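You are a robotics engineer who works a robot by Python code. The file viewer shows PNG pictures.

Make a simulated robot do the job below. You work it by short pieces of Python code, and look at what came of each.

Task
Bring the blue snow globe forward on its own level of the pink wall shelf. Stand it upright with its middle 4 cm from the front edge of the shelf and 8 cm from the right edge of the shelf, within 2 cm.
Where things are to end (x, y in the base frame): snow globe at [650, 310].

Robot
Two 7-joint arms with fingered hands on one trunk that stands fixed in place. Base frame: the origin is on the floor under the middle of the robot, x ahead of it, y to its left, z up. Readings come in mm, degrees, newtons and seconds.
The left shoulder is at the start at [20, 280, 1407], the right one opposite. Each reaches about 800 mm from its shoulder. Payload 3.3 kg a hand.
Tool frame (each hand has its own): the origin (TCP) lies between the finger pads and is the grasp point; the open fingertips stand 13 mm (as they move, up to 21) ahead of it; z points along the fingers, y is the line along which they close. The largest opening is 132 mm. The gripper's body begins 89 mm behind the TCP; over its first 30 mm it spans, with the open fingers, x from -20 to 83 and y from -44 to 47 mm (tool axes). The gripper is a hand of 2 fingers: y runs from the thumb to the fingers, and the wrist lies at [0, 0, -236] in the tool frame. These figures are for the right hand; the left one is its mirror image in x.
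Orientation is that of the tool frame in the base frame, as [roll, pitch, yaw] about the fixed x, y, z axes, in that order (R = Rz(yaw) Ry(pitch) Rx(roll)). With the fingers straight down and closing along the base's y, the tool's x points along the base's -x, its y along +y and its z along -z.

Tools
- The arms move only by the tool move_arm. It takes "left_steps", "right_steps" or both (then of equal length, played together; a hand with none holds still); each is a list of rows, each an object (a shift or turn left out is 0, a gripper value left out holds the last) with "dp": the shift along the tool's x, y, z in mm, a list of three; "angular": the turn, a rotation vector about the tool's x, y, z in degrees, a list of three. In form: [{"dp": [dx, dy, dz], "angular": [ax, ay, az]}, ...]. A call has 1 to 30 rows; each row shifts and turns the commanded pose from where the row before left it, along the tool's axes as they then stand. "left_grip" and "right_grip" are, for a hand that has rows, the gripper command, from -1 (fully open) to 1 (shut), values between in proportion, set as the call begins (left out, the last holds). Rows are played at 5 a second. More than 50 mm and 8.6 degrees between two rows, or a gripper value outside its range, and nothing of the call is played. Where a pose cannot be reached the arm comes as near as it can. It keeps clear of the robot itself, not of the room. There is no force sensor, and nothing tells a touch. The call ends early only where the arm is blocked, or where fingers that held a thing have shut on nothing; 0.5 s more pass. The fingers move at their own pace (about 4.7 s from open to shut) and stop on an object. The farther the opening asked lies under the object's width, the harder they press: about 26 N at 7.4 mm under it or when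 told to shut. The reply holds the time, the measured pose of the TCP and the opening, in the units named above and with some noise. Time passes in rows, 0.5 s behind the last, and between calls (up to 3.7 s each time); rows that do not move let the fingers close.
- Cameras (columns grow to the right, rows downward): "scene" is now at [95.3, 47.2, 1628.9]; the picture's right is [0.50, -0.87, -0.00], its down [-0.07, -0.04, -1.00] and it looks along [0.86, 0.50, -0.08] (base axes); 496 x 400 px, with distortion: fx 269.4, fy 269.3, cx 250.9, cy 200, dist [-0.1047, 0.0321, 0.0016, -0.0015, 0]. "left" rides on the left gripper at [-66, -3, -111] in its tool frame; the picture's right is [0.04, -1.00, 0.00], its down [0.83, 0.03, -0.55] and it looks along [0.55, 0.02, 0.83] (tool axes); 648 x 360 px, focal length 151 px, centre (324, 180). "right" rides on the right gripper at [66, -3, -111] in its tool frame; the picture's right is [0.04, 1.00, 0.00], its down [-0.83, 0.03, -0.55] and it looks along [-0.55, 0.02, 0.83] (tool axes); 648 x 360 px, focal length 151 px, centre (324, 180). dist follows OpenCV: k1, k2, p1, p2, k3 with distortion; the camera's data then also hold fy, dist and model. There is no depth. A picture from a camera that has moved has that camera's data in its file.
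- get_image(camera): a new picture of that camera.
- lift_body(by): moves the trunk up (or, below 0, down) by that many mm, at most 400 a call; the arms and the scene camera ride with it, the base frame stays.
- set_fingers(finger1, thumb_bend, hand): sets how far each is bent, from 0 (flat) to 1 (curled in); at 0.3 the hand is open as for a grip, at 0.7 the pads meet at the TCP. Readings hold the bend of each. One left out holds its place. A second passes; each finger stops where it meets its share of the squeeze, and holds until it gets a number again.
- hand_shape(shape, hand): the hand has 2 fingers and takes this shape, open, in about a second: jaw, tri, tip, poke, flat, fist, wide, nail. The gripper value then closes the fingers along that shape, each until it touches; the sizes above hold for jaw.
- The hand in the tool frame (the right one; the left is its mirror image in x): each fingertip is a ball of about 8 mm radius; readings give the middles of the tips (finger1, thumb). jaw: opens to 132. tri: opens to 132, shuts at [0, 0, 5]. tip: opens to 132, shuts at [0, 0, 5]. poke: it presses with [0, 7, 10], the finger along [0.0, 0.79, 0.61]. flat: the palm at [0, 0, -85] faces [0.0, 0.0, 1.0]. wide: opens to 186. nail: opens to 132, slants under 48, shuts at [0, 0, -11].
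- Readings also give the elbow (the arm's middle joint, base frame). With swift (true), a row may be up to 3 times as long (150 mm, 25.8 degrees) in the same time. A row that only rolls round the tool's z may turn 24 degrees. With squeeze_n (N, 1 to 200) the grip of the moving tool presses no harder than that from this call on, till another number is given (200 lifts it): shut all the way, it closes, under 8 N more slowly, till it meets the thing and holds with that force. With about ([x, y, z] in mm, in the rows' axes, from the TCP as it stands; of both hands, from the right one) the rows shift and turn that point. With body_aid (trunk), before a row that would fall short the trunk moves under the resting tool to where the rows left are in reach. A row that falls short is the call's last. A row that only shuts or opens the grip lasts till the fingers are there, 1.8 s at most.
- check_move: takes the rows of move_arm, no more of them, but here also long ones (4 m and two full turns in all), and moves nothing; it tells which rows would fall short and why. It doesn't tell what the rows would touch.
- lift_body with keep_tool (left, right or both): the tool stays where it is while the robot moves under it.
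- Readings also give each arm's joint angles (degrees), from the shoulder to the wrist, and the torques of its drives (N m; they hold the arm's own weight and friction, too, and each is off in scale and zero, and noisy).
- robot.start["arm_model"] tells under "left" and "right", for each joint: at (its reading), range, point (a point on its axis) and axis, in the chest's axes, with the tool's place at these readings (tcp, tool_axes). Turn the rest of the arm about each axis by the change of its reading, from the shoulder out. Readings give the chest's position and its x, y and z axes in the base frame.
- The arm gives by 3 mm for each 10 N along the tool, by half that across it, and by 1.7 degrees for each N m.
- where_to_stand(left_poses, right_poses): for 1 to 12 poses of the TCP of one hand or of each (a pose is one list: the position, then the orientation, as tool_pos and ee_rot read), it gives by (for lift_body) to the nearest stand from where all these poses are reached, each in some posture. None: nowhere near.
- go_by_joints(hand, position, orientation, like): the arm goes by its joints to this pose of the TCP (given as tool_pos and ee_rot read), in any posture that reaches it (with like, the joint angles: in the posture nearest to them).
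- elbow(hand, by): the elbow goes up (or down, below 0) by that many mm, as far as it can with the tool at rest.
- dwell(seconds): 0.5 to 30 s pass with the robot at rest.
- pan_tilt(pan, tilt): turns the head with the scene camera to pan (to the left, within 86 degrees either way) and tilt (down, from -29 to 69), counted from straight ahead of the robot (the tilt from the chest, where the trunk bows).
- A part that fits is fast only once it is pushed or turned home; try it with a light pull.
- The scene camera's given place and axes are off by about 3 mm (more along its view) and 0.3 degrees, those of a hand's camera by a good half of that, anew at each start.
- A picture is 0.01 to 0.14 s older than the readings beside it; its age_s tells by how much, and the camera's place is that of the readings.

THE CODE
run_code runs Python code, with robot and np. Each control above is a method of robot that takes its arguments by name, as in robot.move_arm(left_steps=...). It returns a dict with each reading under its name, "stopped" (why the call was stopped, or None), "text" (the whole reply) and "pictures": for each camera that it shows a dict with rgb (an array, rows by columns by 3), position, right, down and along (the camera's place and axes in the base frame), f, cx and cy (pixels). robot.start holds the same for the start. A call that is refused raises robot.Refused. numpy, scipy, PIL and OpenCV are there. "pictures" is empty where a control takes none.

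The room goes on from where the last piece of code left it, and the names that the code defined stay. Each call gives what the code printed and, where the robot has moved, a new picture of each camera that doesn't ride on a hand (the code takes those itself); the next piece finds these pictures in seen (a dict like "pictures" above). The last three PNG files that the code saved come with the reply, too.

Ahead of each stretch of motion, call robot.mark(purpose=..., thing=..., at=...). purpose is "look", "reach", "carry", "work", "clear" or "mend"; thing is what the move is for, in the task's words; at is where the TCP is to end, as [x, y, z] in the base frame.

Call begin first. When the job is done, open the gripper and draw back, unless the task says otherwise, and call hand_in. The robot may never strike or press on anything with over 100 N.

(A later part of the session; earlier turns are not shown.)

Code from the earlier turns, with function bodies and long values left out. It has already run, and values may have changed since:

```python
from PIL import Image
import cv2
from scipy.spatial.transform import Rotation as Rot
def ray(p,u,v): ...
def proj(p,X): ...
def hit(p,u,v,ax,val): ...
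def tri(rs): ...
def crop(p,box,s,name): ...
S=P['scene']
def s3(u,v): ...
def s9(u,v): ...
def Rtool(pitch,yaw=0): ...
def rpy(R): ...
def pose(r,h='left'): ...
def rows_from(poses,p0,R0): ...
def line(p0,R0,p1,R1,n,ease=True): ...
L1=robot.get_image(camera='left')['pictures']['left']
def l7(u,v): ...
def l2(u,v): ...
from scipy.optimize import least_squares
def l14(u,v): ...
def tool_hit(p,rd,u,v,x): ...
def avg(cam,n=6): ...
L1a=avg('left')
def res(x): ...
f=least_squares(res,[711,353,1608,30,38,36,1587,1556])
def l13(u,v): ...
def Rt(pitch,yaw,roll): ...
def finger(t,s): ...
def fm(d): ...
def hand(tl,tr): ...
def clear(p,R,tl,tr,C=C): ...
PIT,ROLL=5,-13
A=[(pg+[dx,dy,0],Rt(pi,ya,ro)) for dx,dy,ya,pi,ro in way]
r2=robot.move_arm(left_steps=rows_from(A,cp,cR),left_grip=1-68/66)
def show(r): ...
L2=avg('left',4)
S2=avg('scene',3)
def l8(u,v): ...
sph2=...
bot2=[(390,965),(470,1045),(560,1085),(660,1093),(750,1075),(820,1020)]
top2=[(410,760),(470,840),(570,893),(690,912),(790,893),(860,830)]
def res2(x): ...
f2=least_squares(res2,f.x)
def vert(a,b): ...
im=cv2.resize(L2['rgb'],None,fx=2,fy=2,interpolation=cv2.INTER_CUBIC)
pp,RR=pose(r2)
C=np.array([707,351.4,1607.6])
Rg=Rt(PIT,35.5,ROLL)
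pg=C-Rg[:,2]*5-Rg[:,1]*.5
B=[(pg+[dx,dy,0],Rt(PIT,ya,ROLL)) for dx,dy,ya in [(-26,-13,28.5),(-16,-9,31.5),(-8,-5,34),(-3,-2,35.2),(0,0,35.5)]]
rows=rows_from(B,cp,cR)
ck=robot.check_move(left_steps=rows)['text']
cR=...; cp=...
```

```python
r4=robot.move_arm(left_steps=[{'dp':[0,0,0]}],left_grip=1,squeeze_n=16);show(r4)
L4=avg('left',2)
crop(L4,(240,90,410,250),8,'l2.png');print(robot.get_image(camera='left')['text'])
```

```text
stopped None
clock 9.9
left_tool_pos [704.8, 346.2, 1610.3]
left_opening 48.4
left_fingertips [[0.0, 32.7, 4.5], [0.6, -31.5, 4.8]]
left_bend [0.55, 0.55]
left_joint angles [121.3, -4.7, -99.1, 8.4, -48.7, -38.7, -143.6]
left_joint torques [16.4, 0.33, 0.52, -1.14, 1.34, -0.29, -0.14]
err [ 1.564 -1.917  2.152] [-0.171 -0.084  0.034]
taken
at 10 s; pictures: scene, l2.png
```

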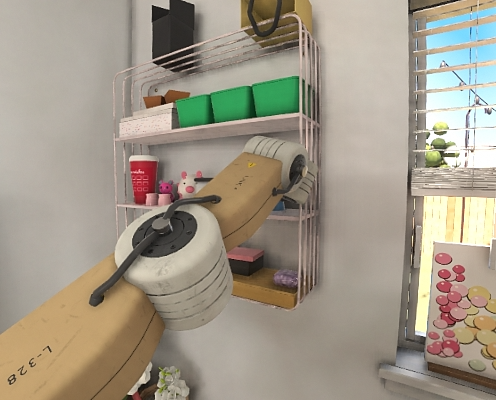

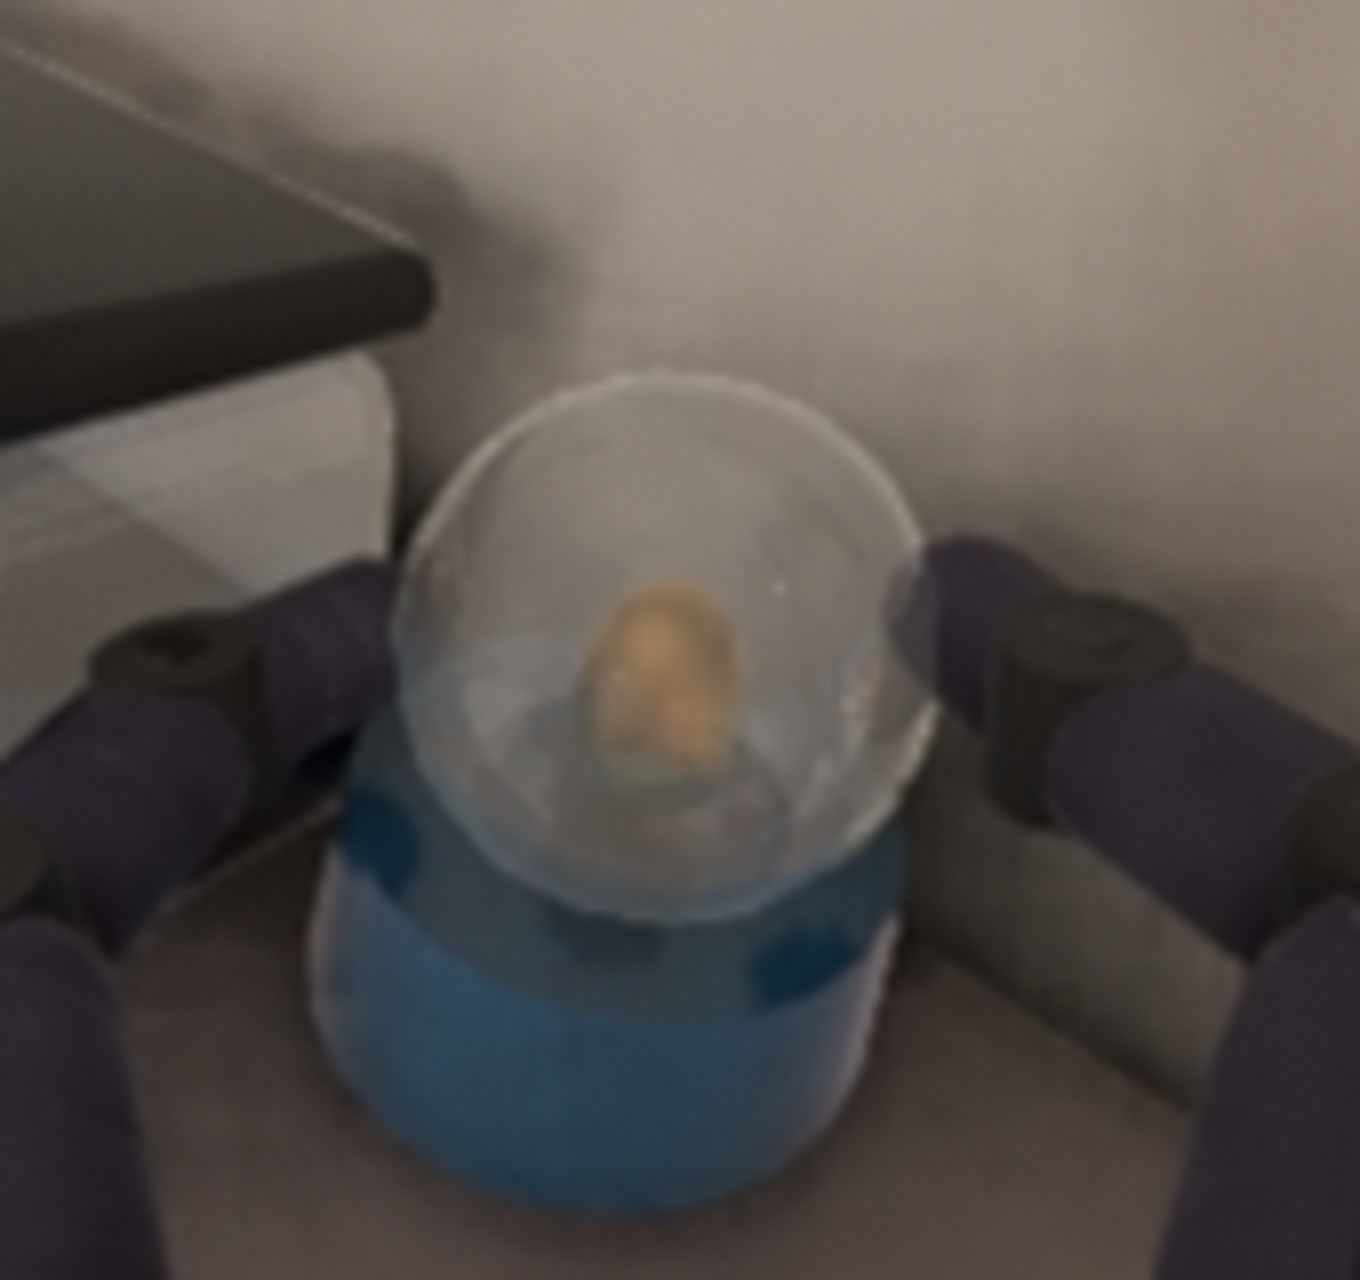

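```python
L4b=avg('left',2)
print('change',np.abs(L4b['rgb'][120:230,260:390].astype(float)-L4['rgb'][120:230,260:390]).mean())
T=np.array([652.,310,C[2]])
off=cR.T@(C-cp)
D=[]
for t,yaw,dz in [(.03,35,4),(.09,33,8),(.19,29,10),(.32,23,10),(.47,16,10),(.62,9.5,10),(.77,3.5,10),(.9,-1.5,9),(.97,-4,7.5),(1,-5,6)]:
    R=Rt(PIT,yaw,ROLL);c=C+t*(T-C)+[0,0,dz];D.append((c-R@off,R));print(c,fm(clear(D[-1][0],R,33,33,c)))
rows=rows_from(D,cp,cR)
ck=robot.check_move(left_steps=rows)['text'];print(ck)
if 'every row' in ck:
    robot.mark(purpose='carry',thing='blue snow globe',at=[float(a) for a in D[-1][0]-[0,0,6]])
    r5=robot.move_arm(left_steps=rows);cp,cR=D[-1];show(r5)
    L5=avg('left',3);S5=avg('scene',3)
    crop(L5,(0,0,648,360),2,'l.png');crop(L5,(240,110,410,270),8,'l2.png');crop(S5,(200,130,340,240),9,'s2.png')
```

```text
change 2.8258508158508158
[ 705.35   350.158 1611.6  ] tank 9.2 wall 16.4 side 7.7 top 42.1 shelf 35.2 base 5.3 ball -5.6
[ 702.05   347.674 1615.6  ] tank 10.3 wall 20.6 side 9.4 top 38.8 shelf 39.2 base 5.3 ball -5.6
[ 696.55   343.534 1617.6  ] tank 11.7 wall 28.1 side 12.9 top 39.1 shelf 41.2 base 5.3 ball -5.6
[ 689.4    338.152 1617.6  ] tank 13.1 wall 38.2 side 19.9 top 43.6 shelf 41.2 base 5.3 ball -5.6
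[ 681.15   331.942 1617.6  ] tank 13.8 wall 50.2 side 17.9 top 49.6 shelf 41.2 base 5.3 ball -5.6
[ 672.9    325.732 1617.6  ] tank 15.9 wall 62.1 side 15.8 top 55.6 shelf 41.2 base 5.3 ball -5.6
[ 664.65   319.522 1617.6  ] tank 19.0 wall 73.7 side 14.2 top 61.2 shelf 41.2 base 5.3 ball -5.6
[ 657.5   314.14 1616.6 ] tank 22.3 wall 83.3 side 13.3 top 66.4 shelf 40.3 base 5.3 ball -5.6
[ 653.65   311.242 1615.1  ] tank 24.3 wall 85.8 side 14.1 top 69.6 shelf 38.9 base 5.3 ball -5.6
[ 652.   310.  1613.6] tank 25.3 wall 86.9 side 14.9 top 71.5 shelf 37.5 base 5.3 ball -5.6
every row is in reach
left fingertips at the last pose, as now bent (base frame): [[653.0, 339.0, 1608.0], [649.0, 277.0, 1622.0]]
stopped None
clock 13.1
left_tool_pos [646.0, 308.9, 1615.1]
left_opening 48.3
left_fingertips [[0.0, 32.7, 4.5], [0.6, -31.5, 4.8]]
left_bend [0.55, 0.56]
left_joint angles [135.0, 41.4, -103.2, 80.8, -41.4, -18.3, -134.8]
left_joint torques [13.7, -3.71, 5.69, -3.42, 1.91, -0.77, -0.06]
err [-1.005 -1.048  0.952] [-0.185  0.048 -0.066]
at 13 s; pictures: scene, l.png, l2.png, s2.png
```

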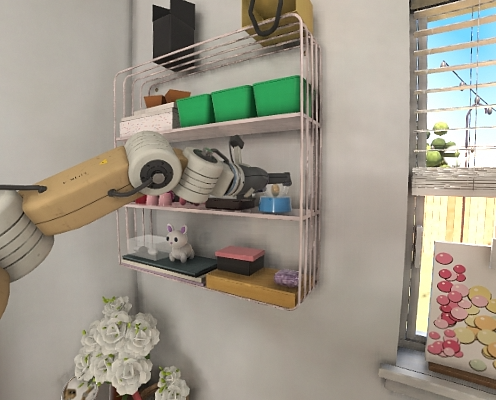

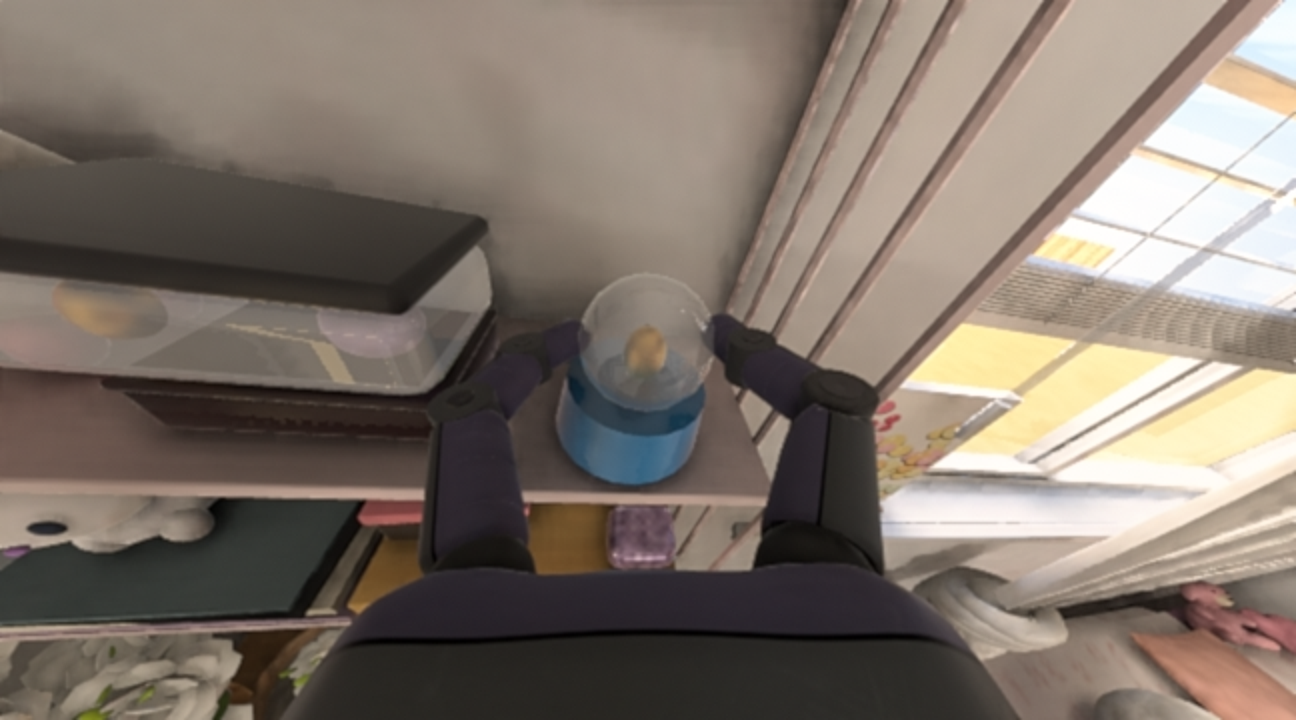

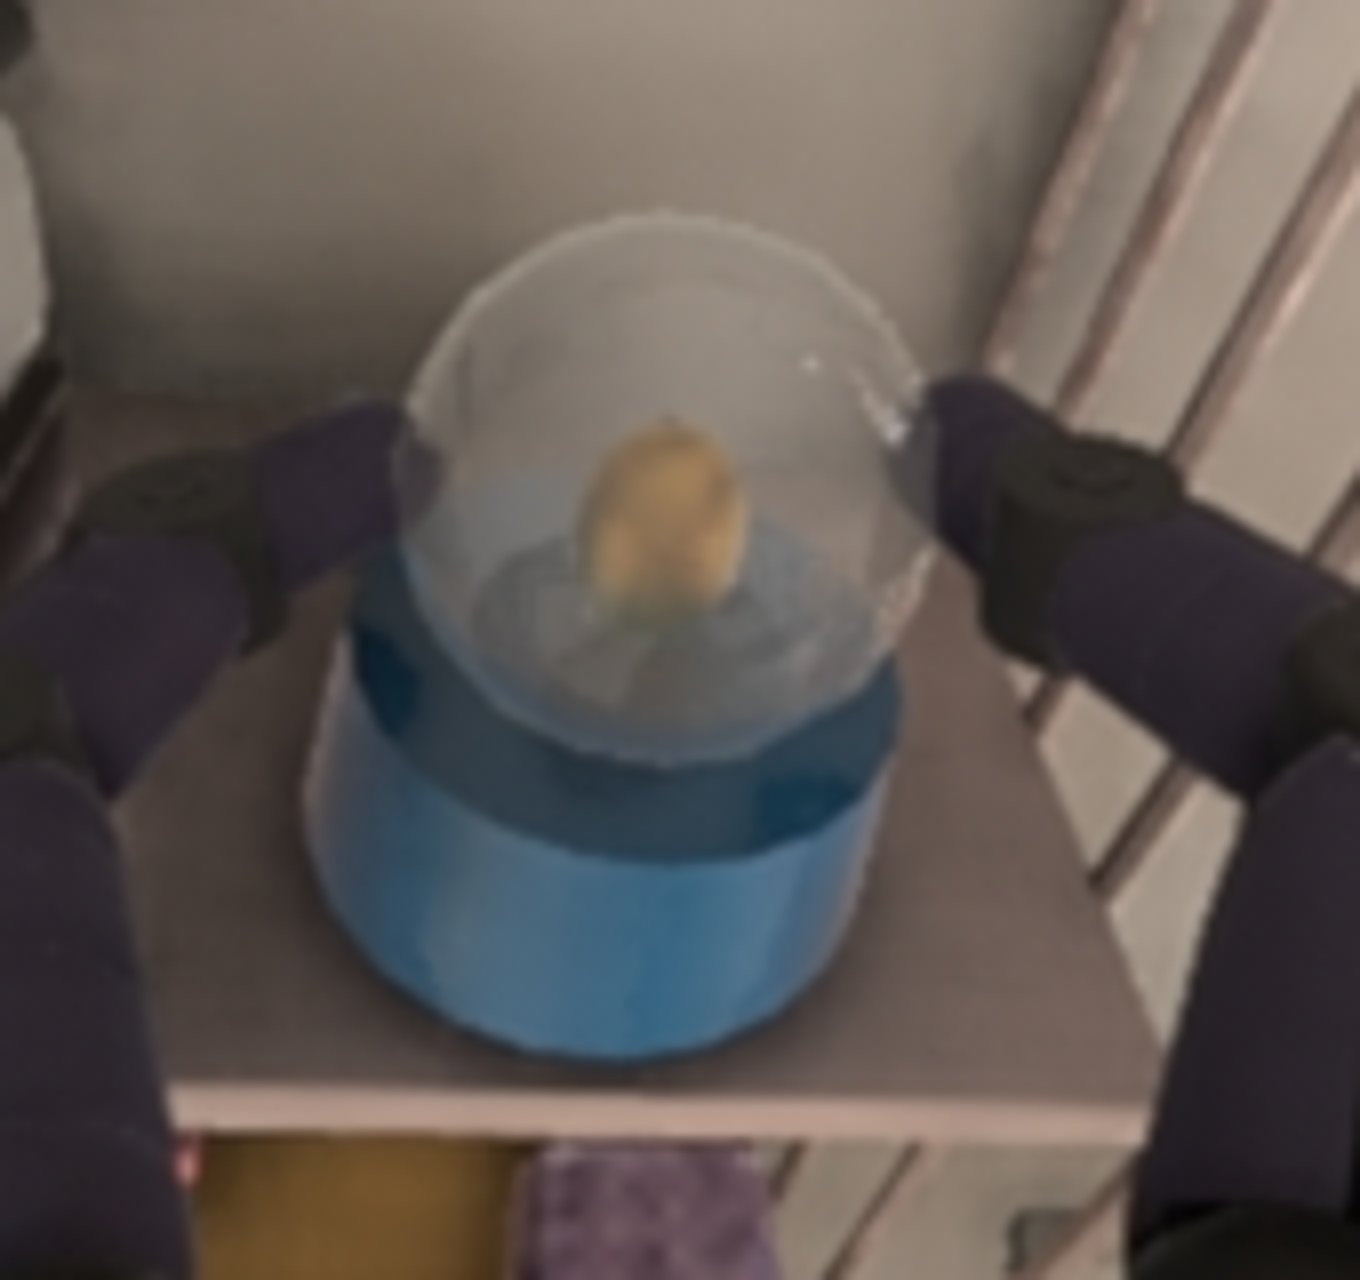

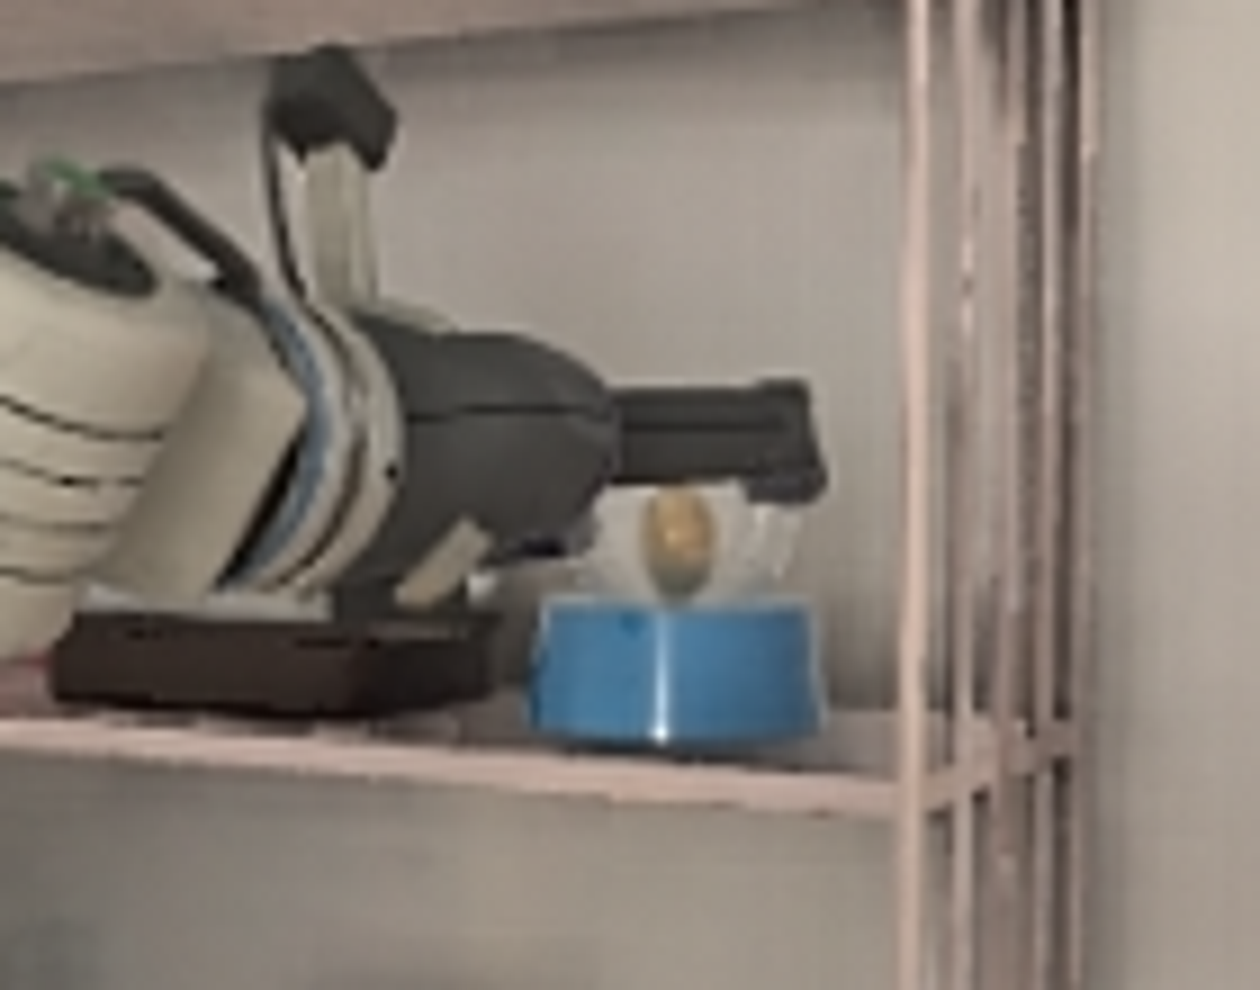

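```python
E=[(cp+[2,.7,-3],cR),(cp+[2.5,1,-4.8],cR),(cp+[2.5,1,-5.8],cR)]
robot.mark(purpose='carry',thing='blue snow globe',at=[float(a) for a in E[-1][0]])
r6=robot.move_arm(left_steps=rows_from(E,cp,cR));cp,cR=E[-1];show(r6)
if r6['stopped'] is None and r6['left_tool_pos'][2]<1611.3:
    robot.mark(purpose='clear',thing='blue snow globe',at=[float(a) for a in cp])
    r7=robot.move_arm(left_steps=[{'dp':[0,0,0]}],left_grip=1-82/66);show(r7)
L7=avg('left',3);S7=avg('scene',3)
crop(L7,(240,110,410,270),8,'l2.png');crop(S7,(200,130,340,240),9,'s2.png')
```

```text
stopped None
clock 14.1
left_tool_pos [648.7, 309.8, 1609.3]
left_opening 48.3
left_fingertips [[0.0, 32.7, 4.5], [0.6, -31.5, 4.8]]
left_bend [0.55, 0.56]
left_joint angles [134.4, 41.9, -103.4, 81.4, -40.6, -18.8, -135.0]
left_joint torques [13.38, -4.17, 5.51, -3.12, 1.52, -0.49, -0.12]
err [-0.805 -1.148  0.952] [-0.247 -0.084 -0.348]
stopped None
clock 15.2
left_tool_pos [648.8, 309.8, 1609.1]
left_opening 81.3
left_fingertips [[-0.3, 49.9, 4.7], [-0.2, -49.0, 5.5]]
left_bend [0.45, 0.46]
left_joint angles [134.4, 41.9, -103.4, 81.3, -40.6, -18.8, -135.1]
left_joint torques [13.21, -4.09, 5.05, -3.05, 1.45, -0.43, -0.13]
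err [-0.705 -1.148  0.752] [-0.206  0.004 -0.06 ]
at 15 s; pictures: scene, l2.png, s2.png
```

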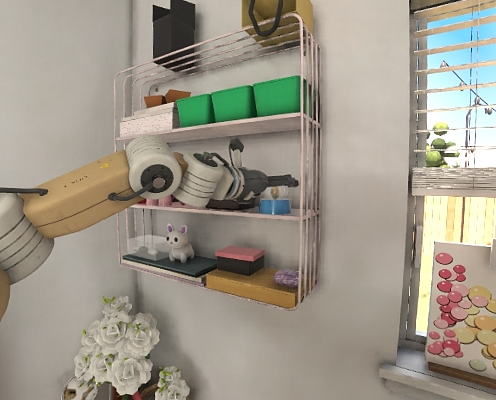

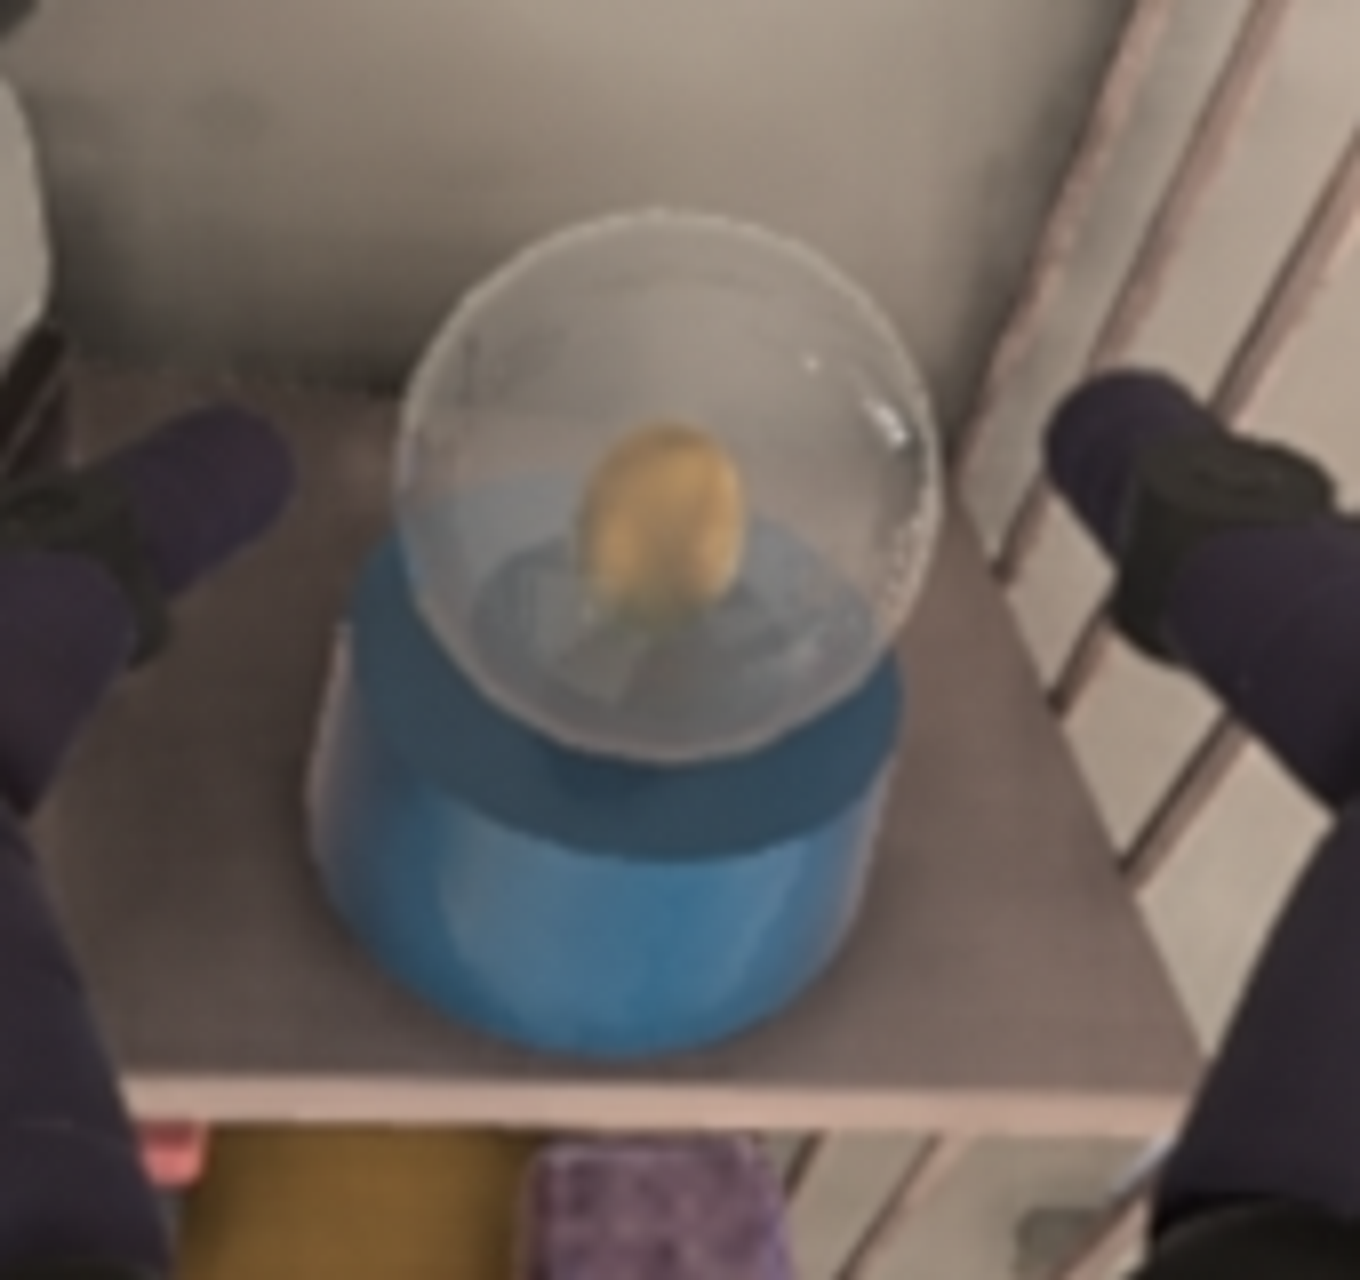

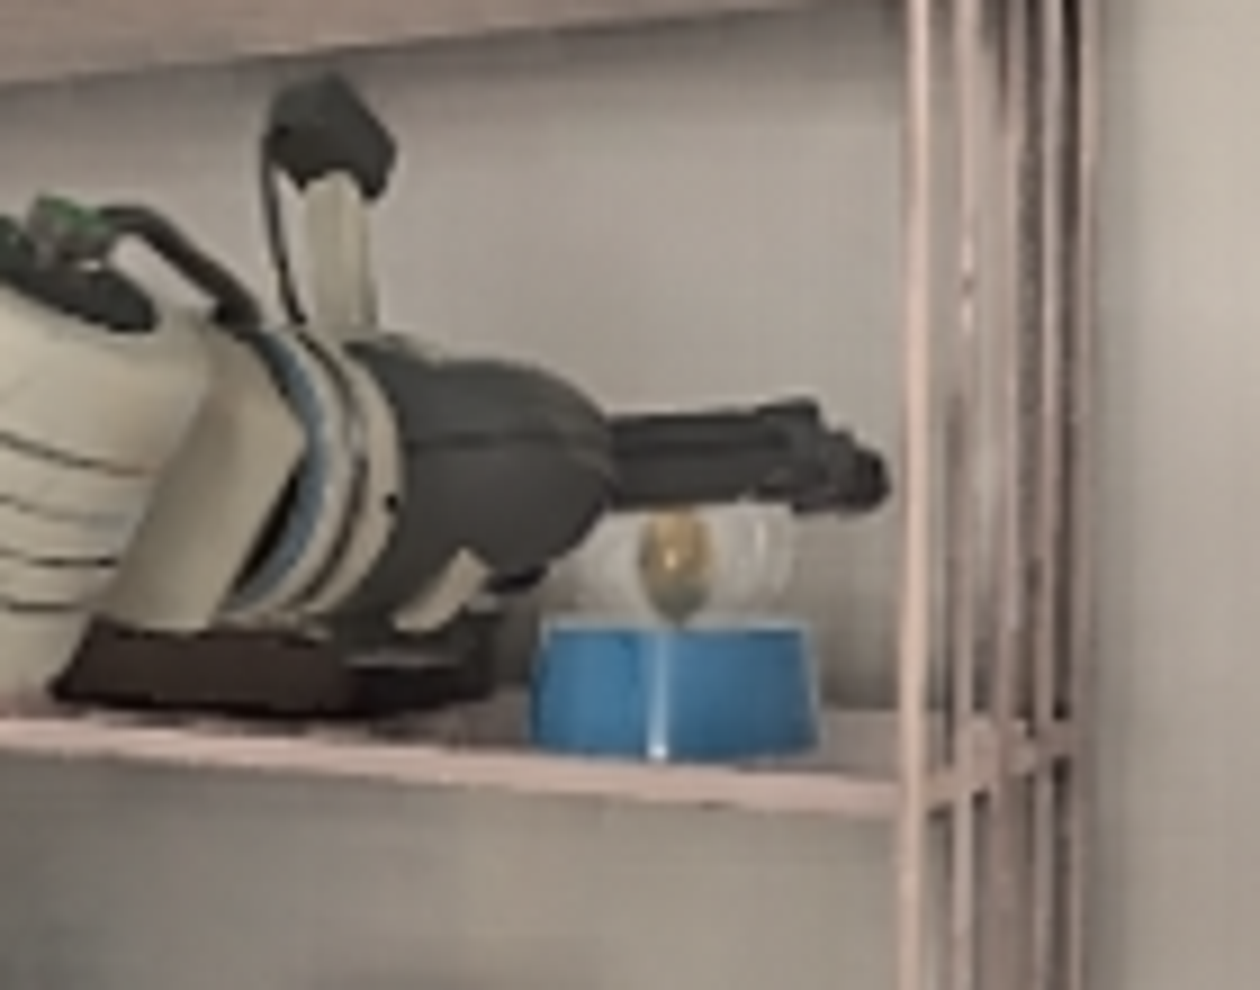

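```python
pe=cp+np.array([-150,14,10])
rows=rows_from(line(cp,cR,pe,cR,7),cp,cR)
ck=robot.check_move(left_steps=rows)['text'];print(ck)
if 'every row' in ck:
    robot.mark(purpose='clear',thing='blue snow globe',at=[float(a) for a in pe])
    r8=robot.move_arm(left_steps=rows,left_grip=1-104/66);cp=pe;show(r8)
L8=avg('left',3);S8=avg('scene',3)
def l8b(u,v): return (240+u/8-.5,110+v/8-.5)
pts=np.array([hit(L7,*l8b(*q),2,1557.4)[:2] for q in [(315,850),(370,960),(480,1035),(610,1058),(740,1025),(835,940)]])
g=least_squares(lambda x:np.linalg.norm(pts-x,axis=1)-37.8,[650,310]);print('base centre',g.x,g.fun)
print('front edge',[hit(L7,*l8b(*q),2,1557.4) for q in [(200,1075),(1100,1092)]],'right edge',[hit(L7,*l8b(*q),2,1557.4) for q in [(1010,600),(1190,1020)]])
crop(L8,(0,0,648,360),2,'l.png');crop(S8,(0,0,496,400),3,'s.png')
```

```text
every row is in reach
left fingertips at the last pose, as now bent (base frame): [[507.0, 371.0, 1608.0], [500.0, 275.0, 1630.0]]
stopped None
clock 17.2
left_tool_pos [499.1, 324.3, 1619.1]
left_opening 101.6
left_fingertips [[-0.4, 60.3, 4.2], [-0.6, -59.4, 4.6]]
left_bend [0.39, 0.4]
left_joint angles [151.2, 57.7, -97.5, 113.8, -64.5, -19.5, -116.3]
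left_joint torques [8.09, -6.72, 4.02, -4.02, 1.05, -0.55, -0.09]
err [-0.405 -0.648  0.752] [-0.317  0.002 -0.154]
base centre [652.828 311.112] [-0.909  0.069  0.544  0.377 -0.32  -0.598]
front edge [array([ 611.466,  352.967, 1557.4  ]), array([ 612.25 ,  251.388, 1557.4  ])] right edge [array([ 703.452,  235.03 , 1557.4  ]), array([ 622.1  ,  235.286, 1557.4  ])]
at 17 s; pictures: scene, l.png, s.png
```

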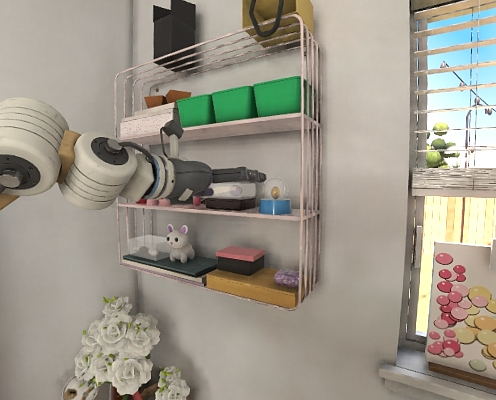

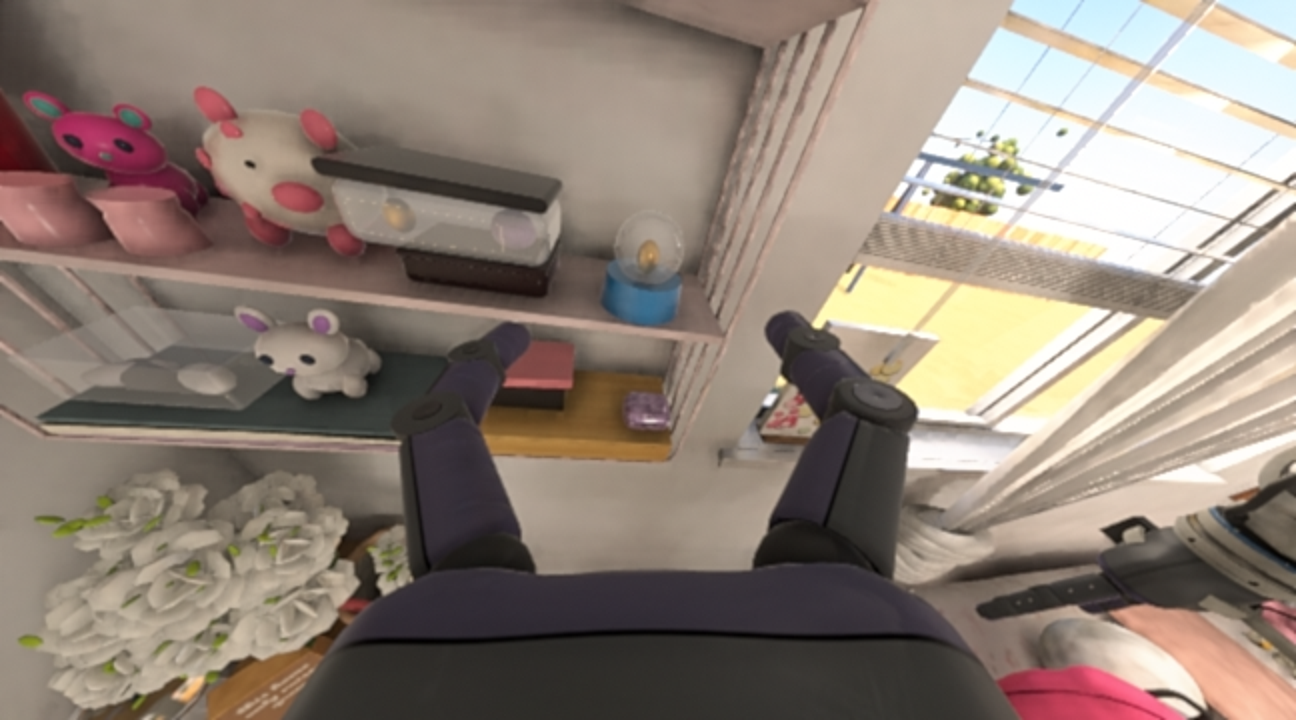

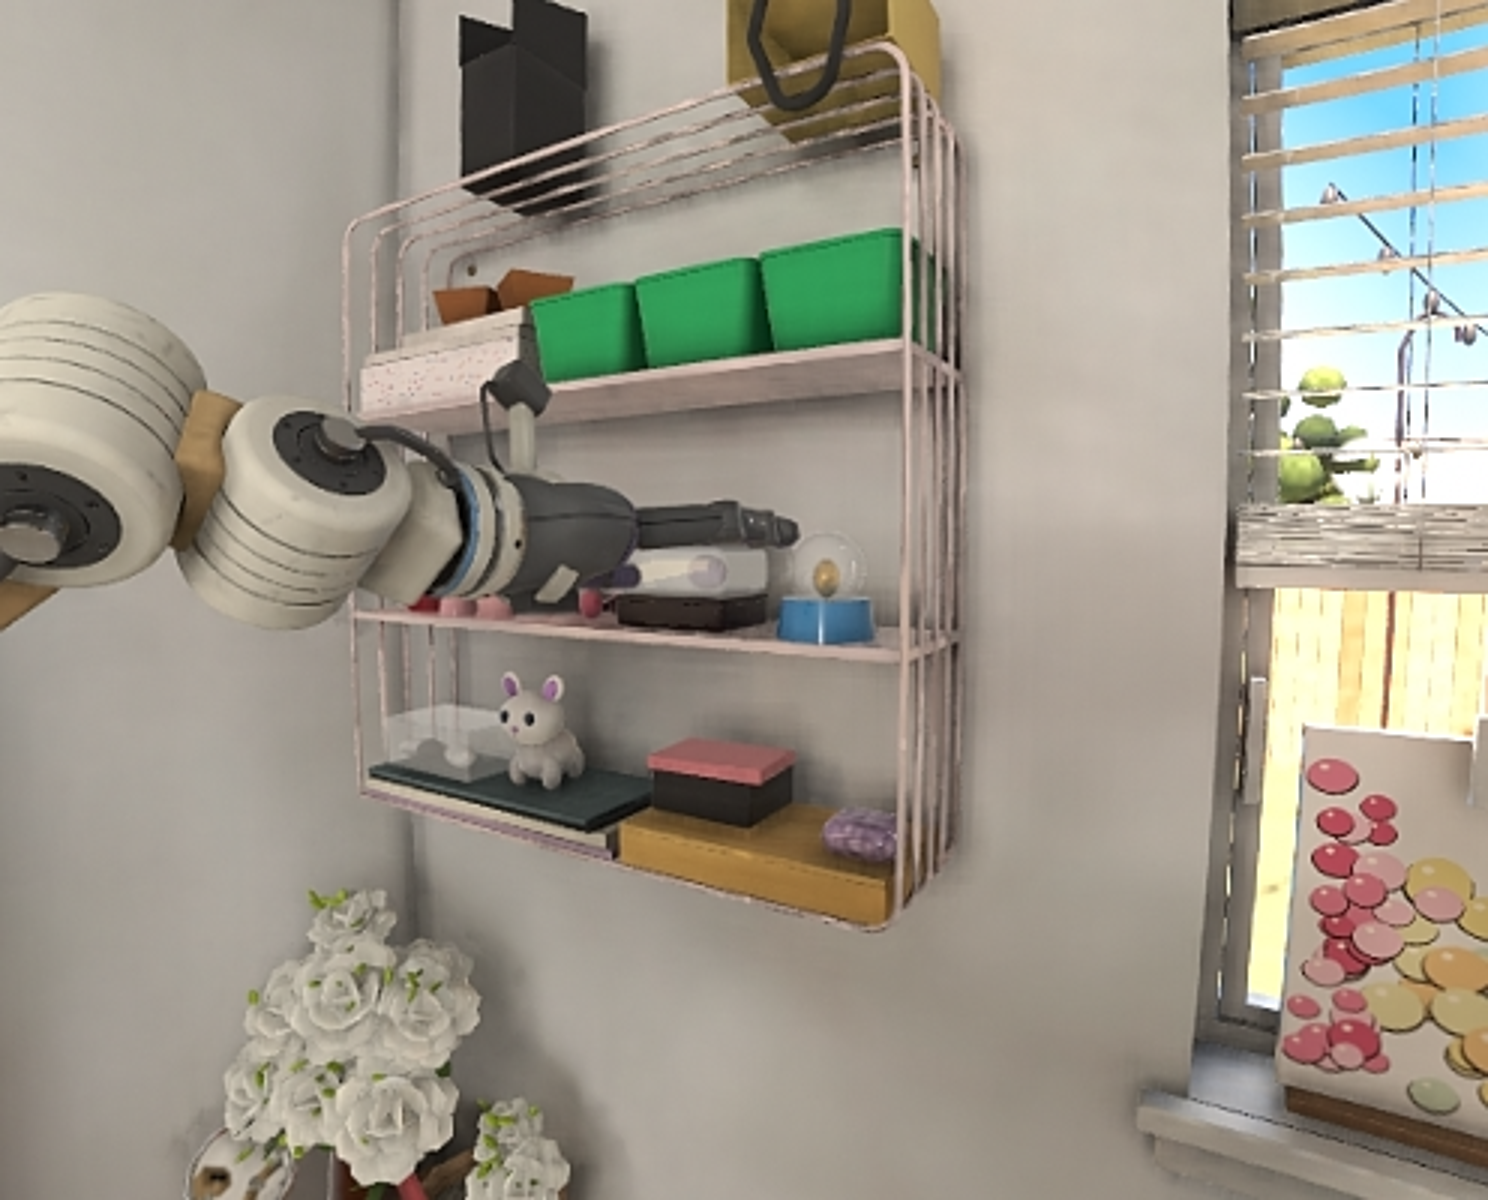

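Request:
hand_in()

```text
Handed in.
```

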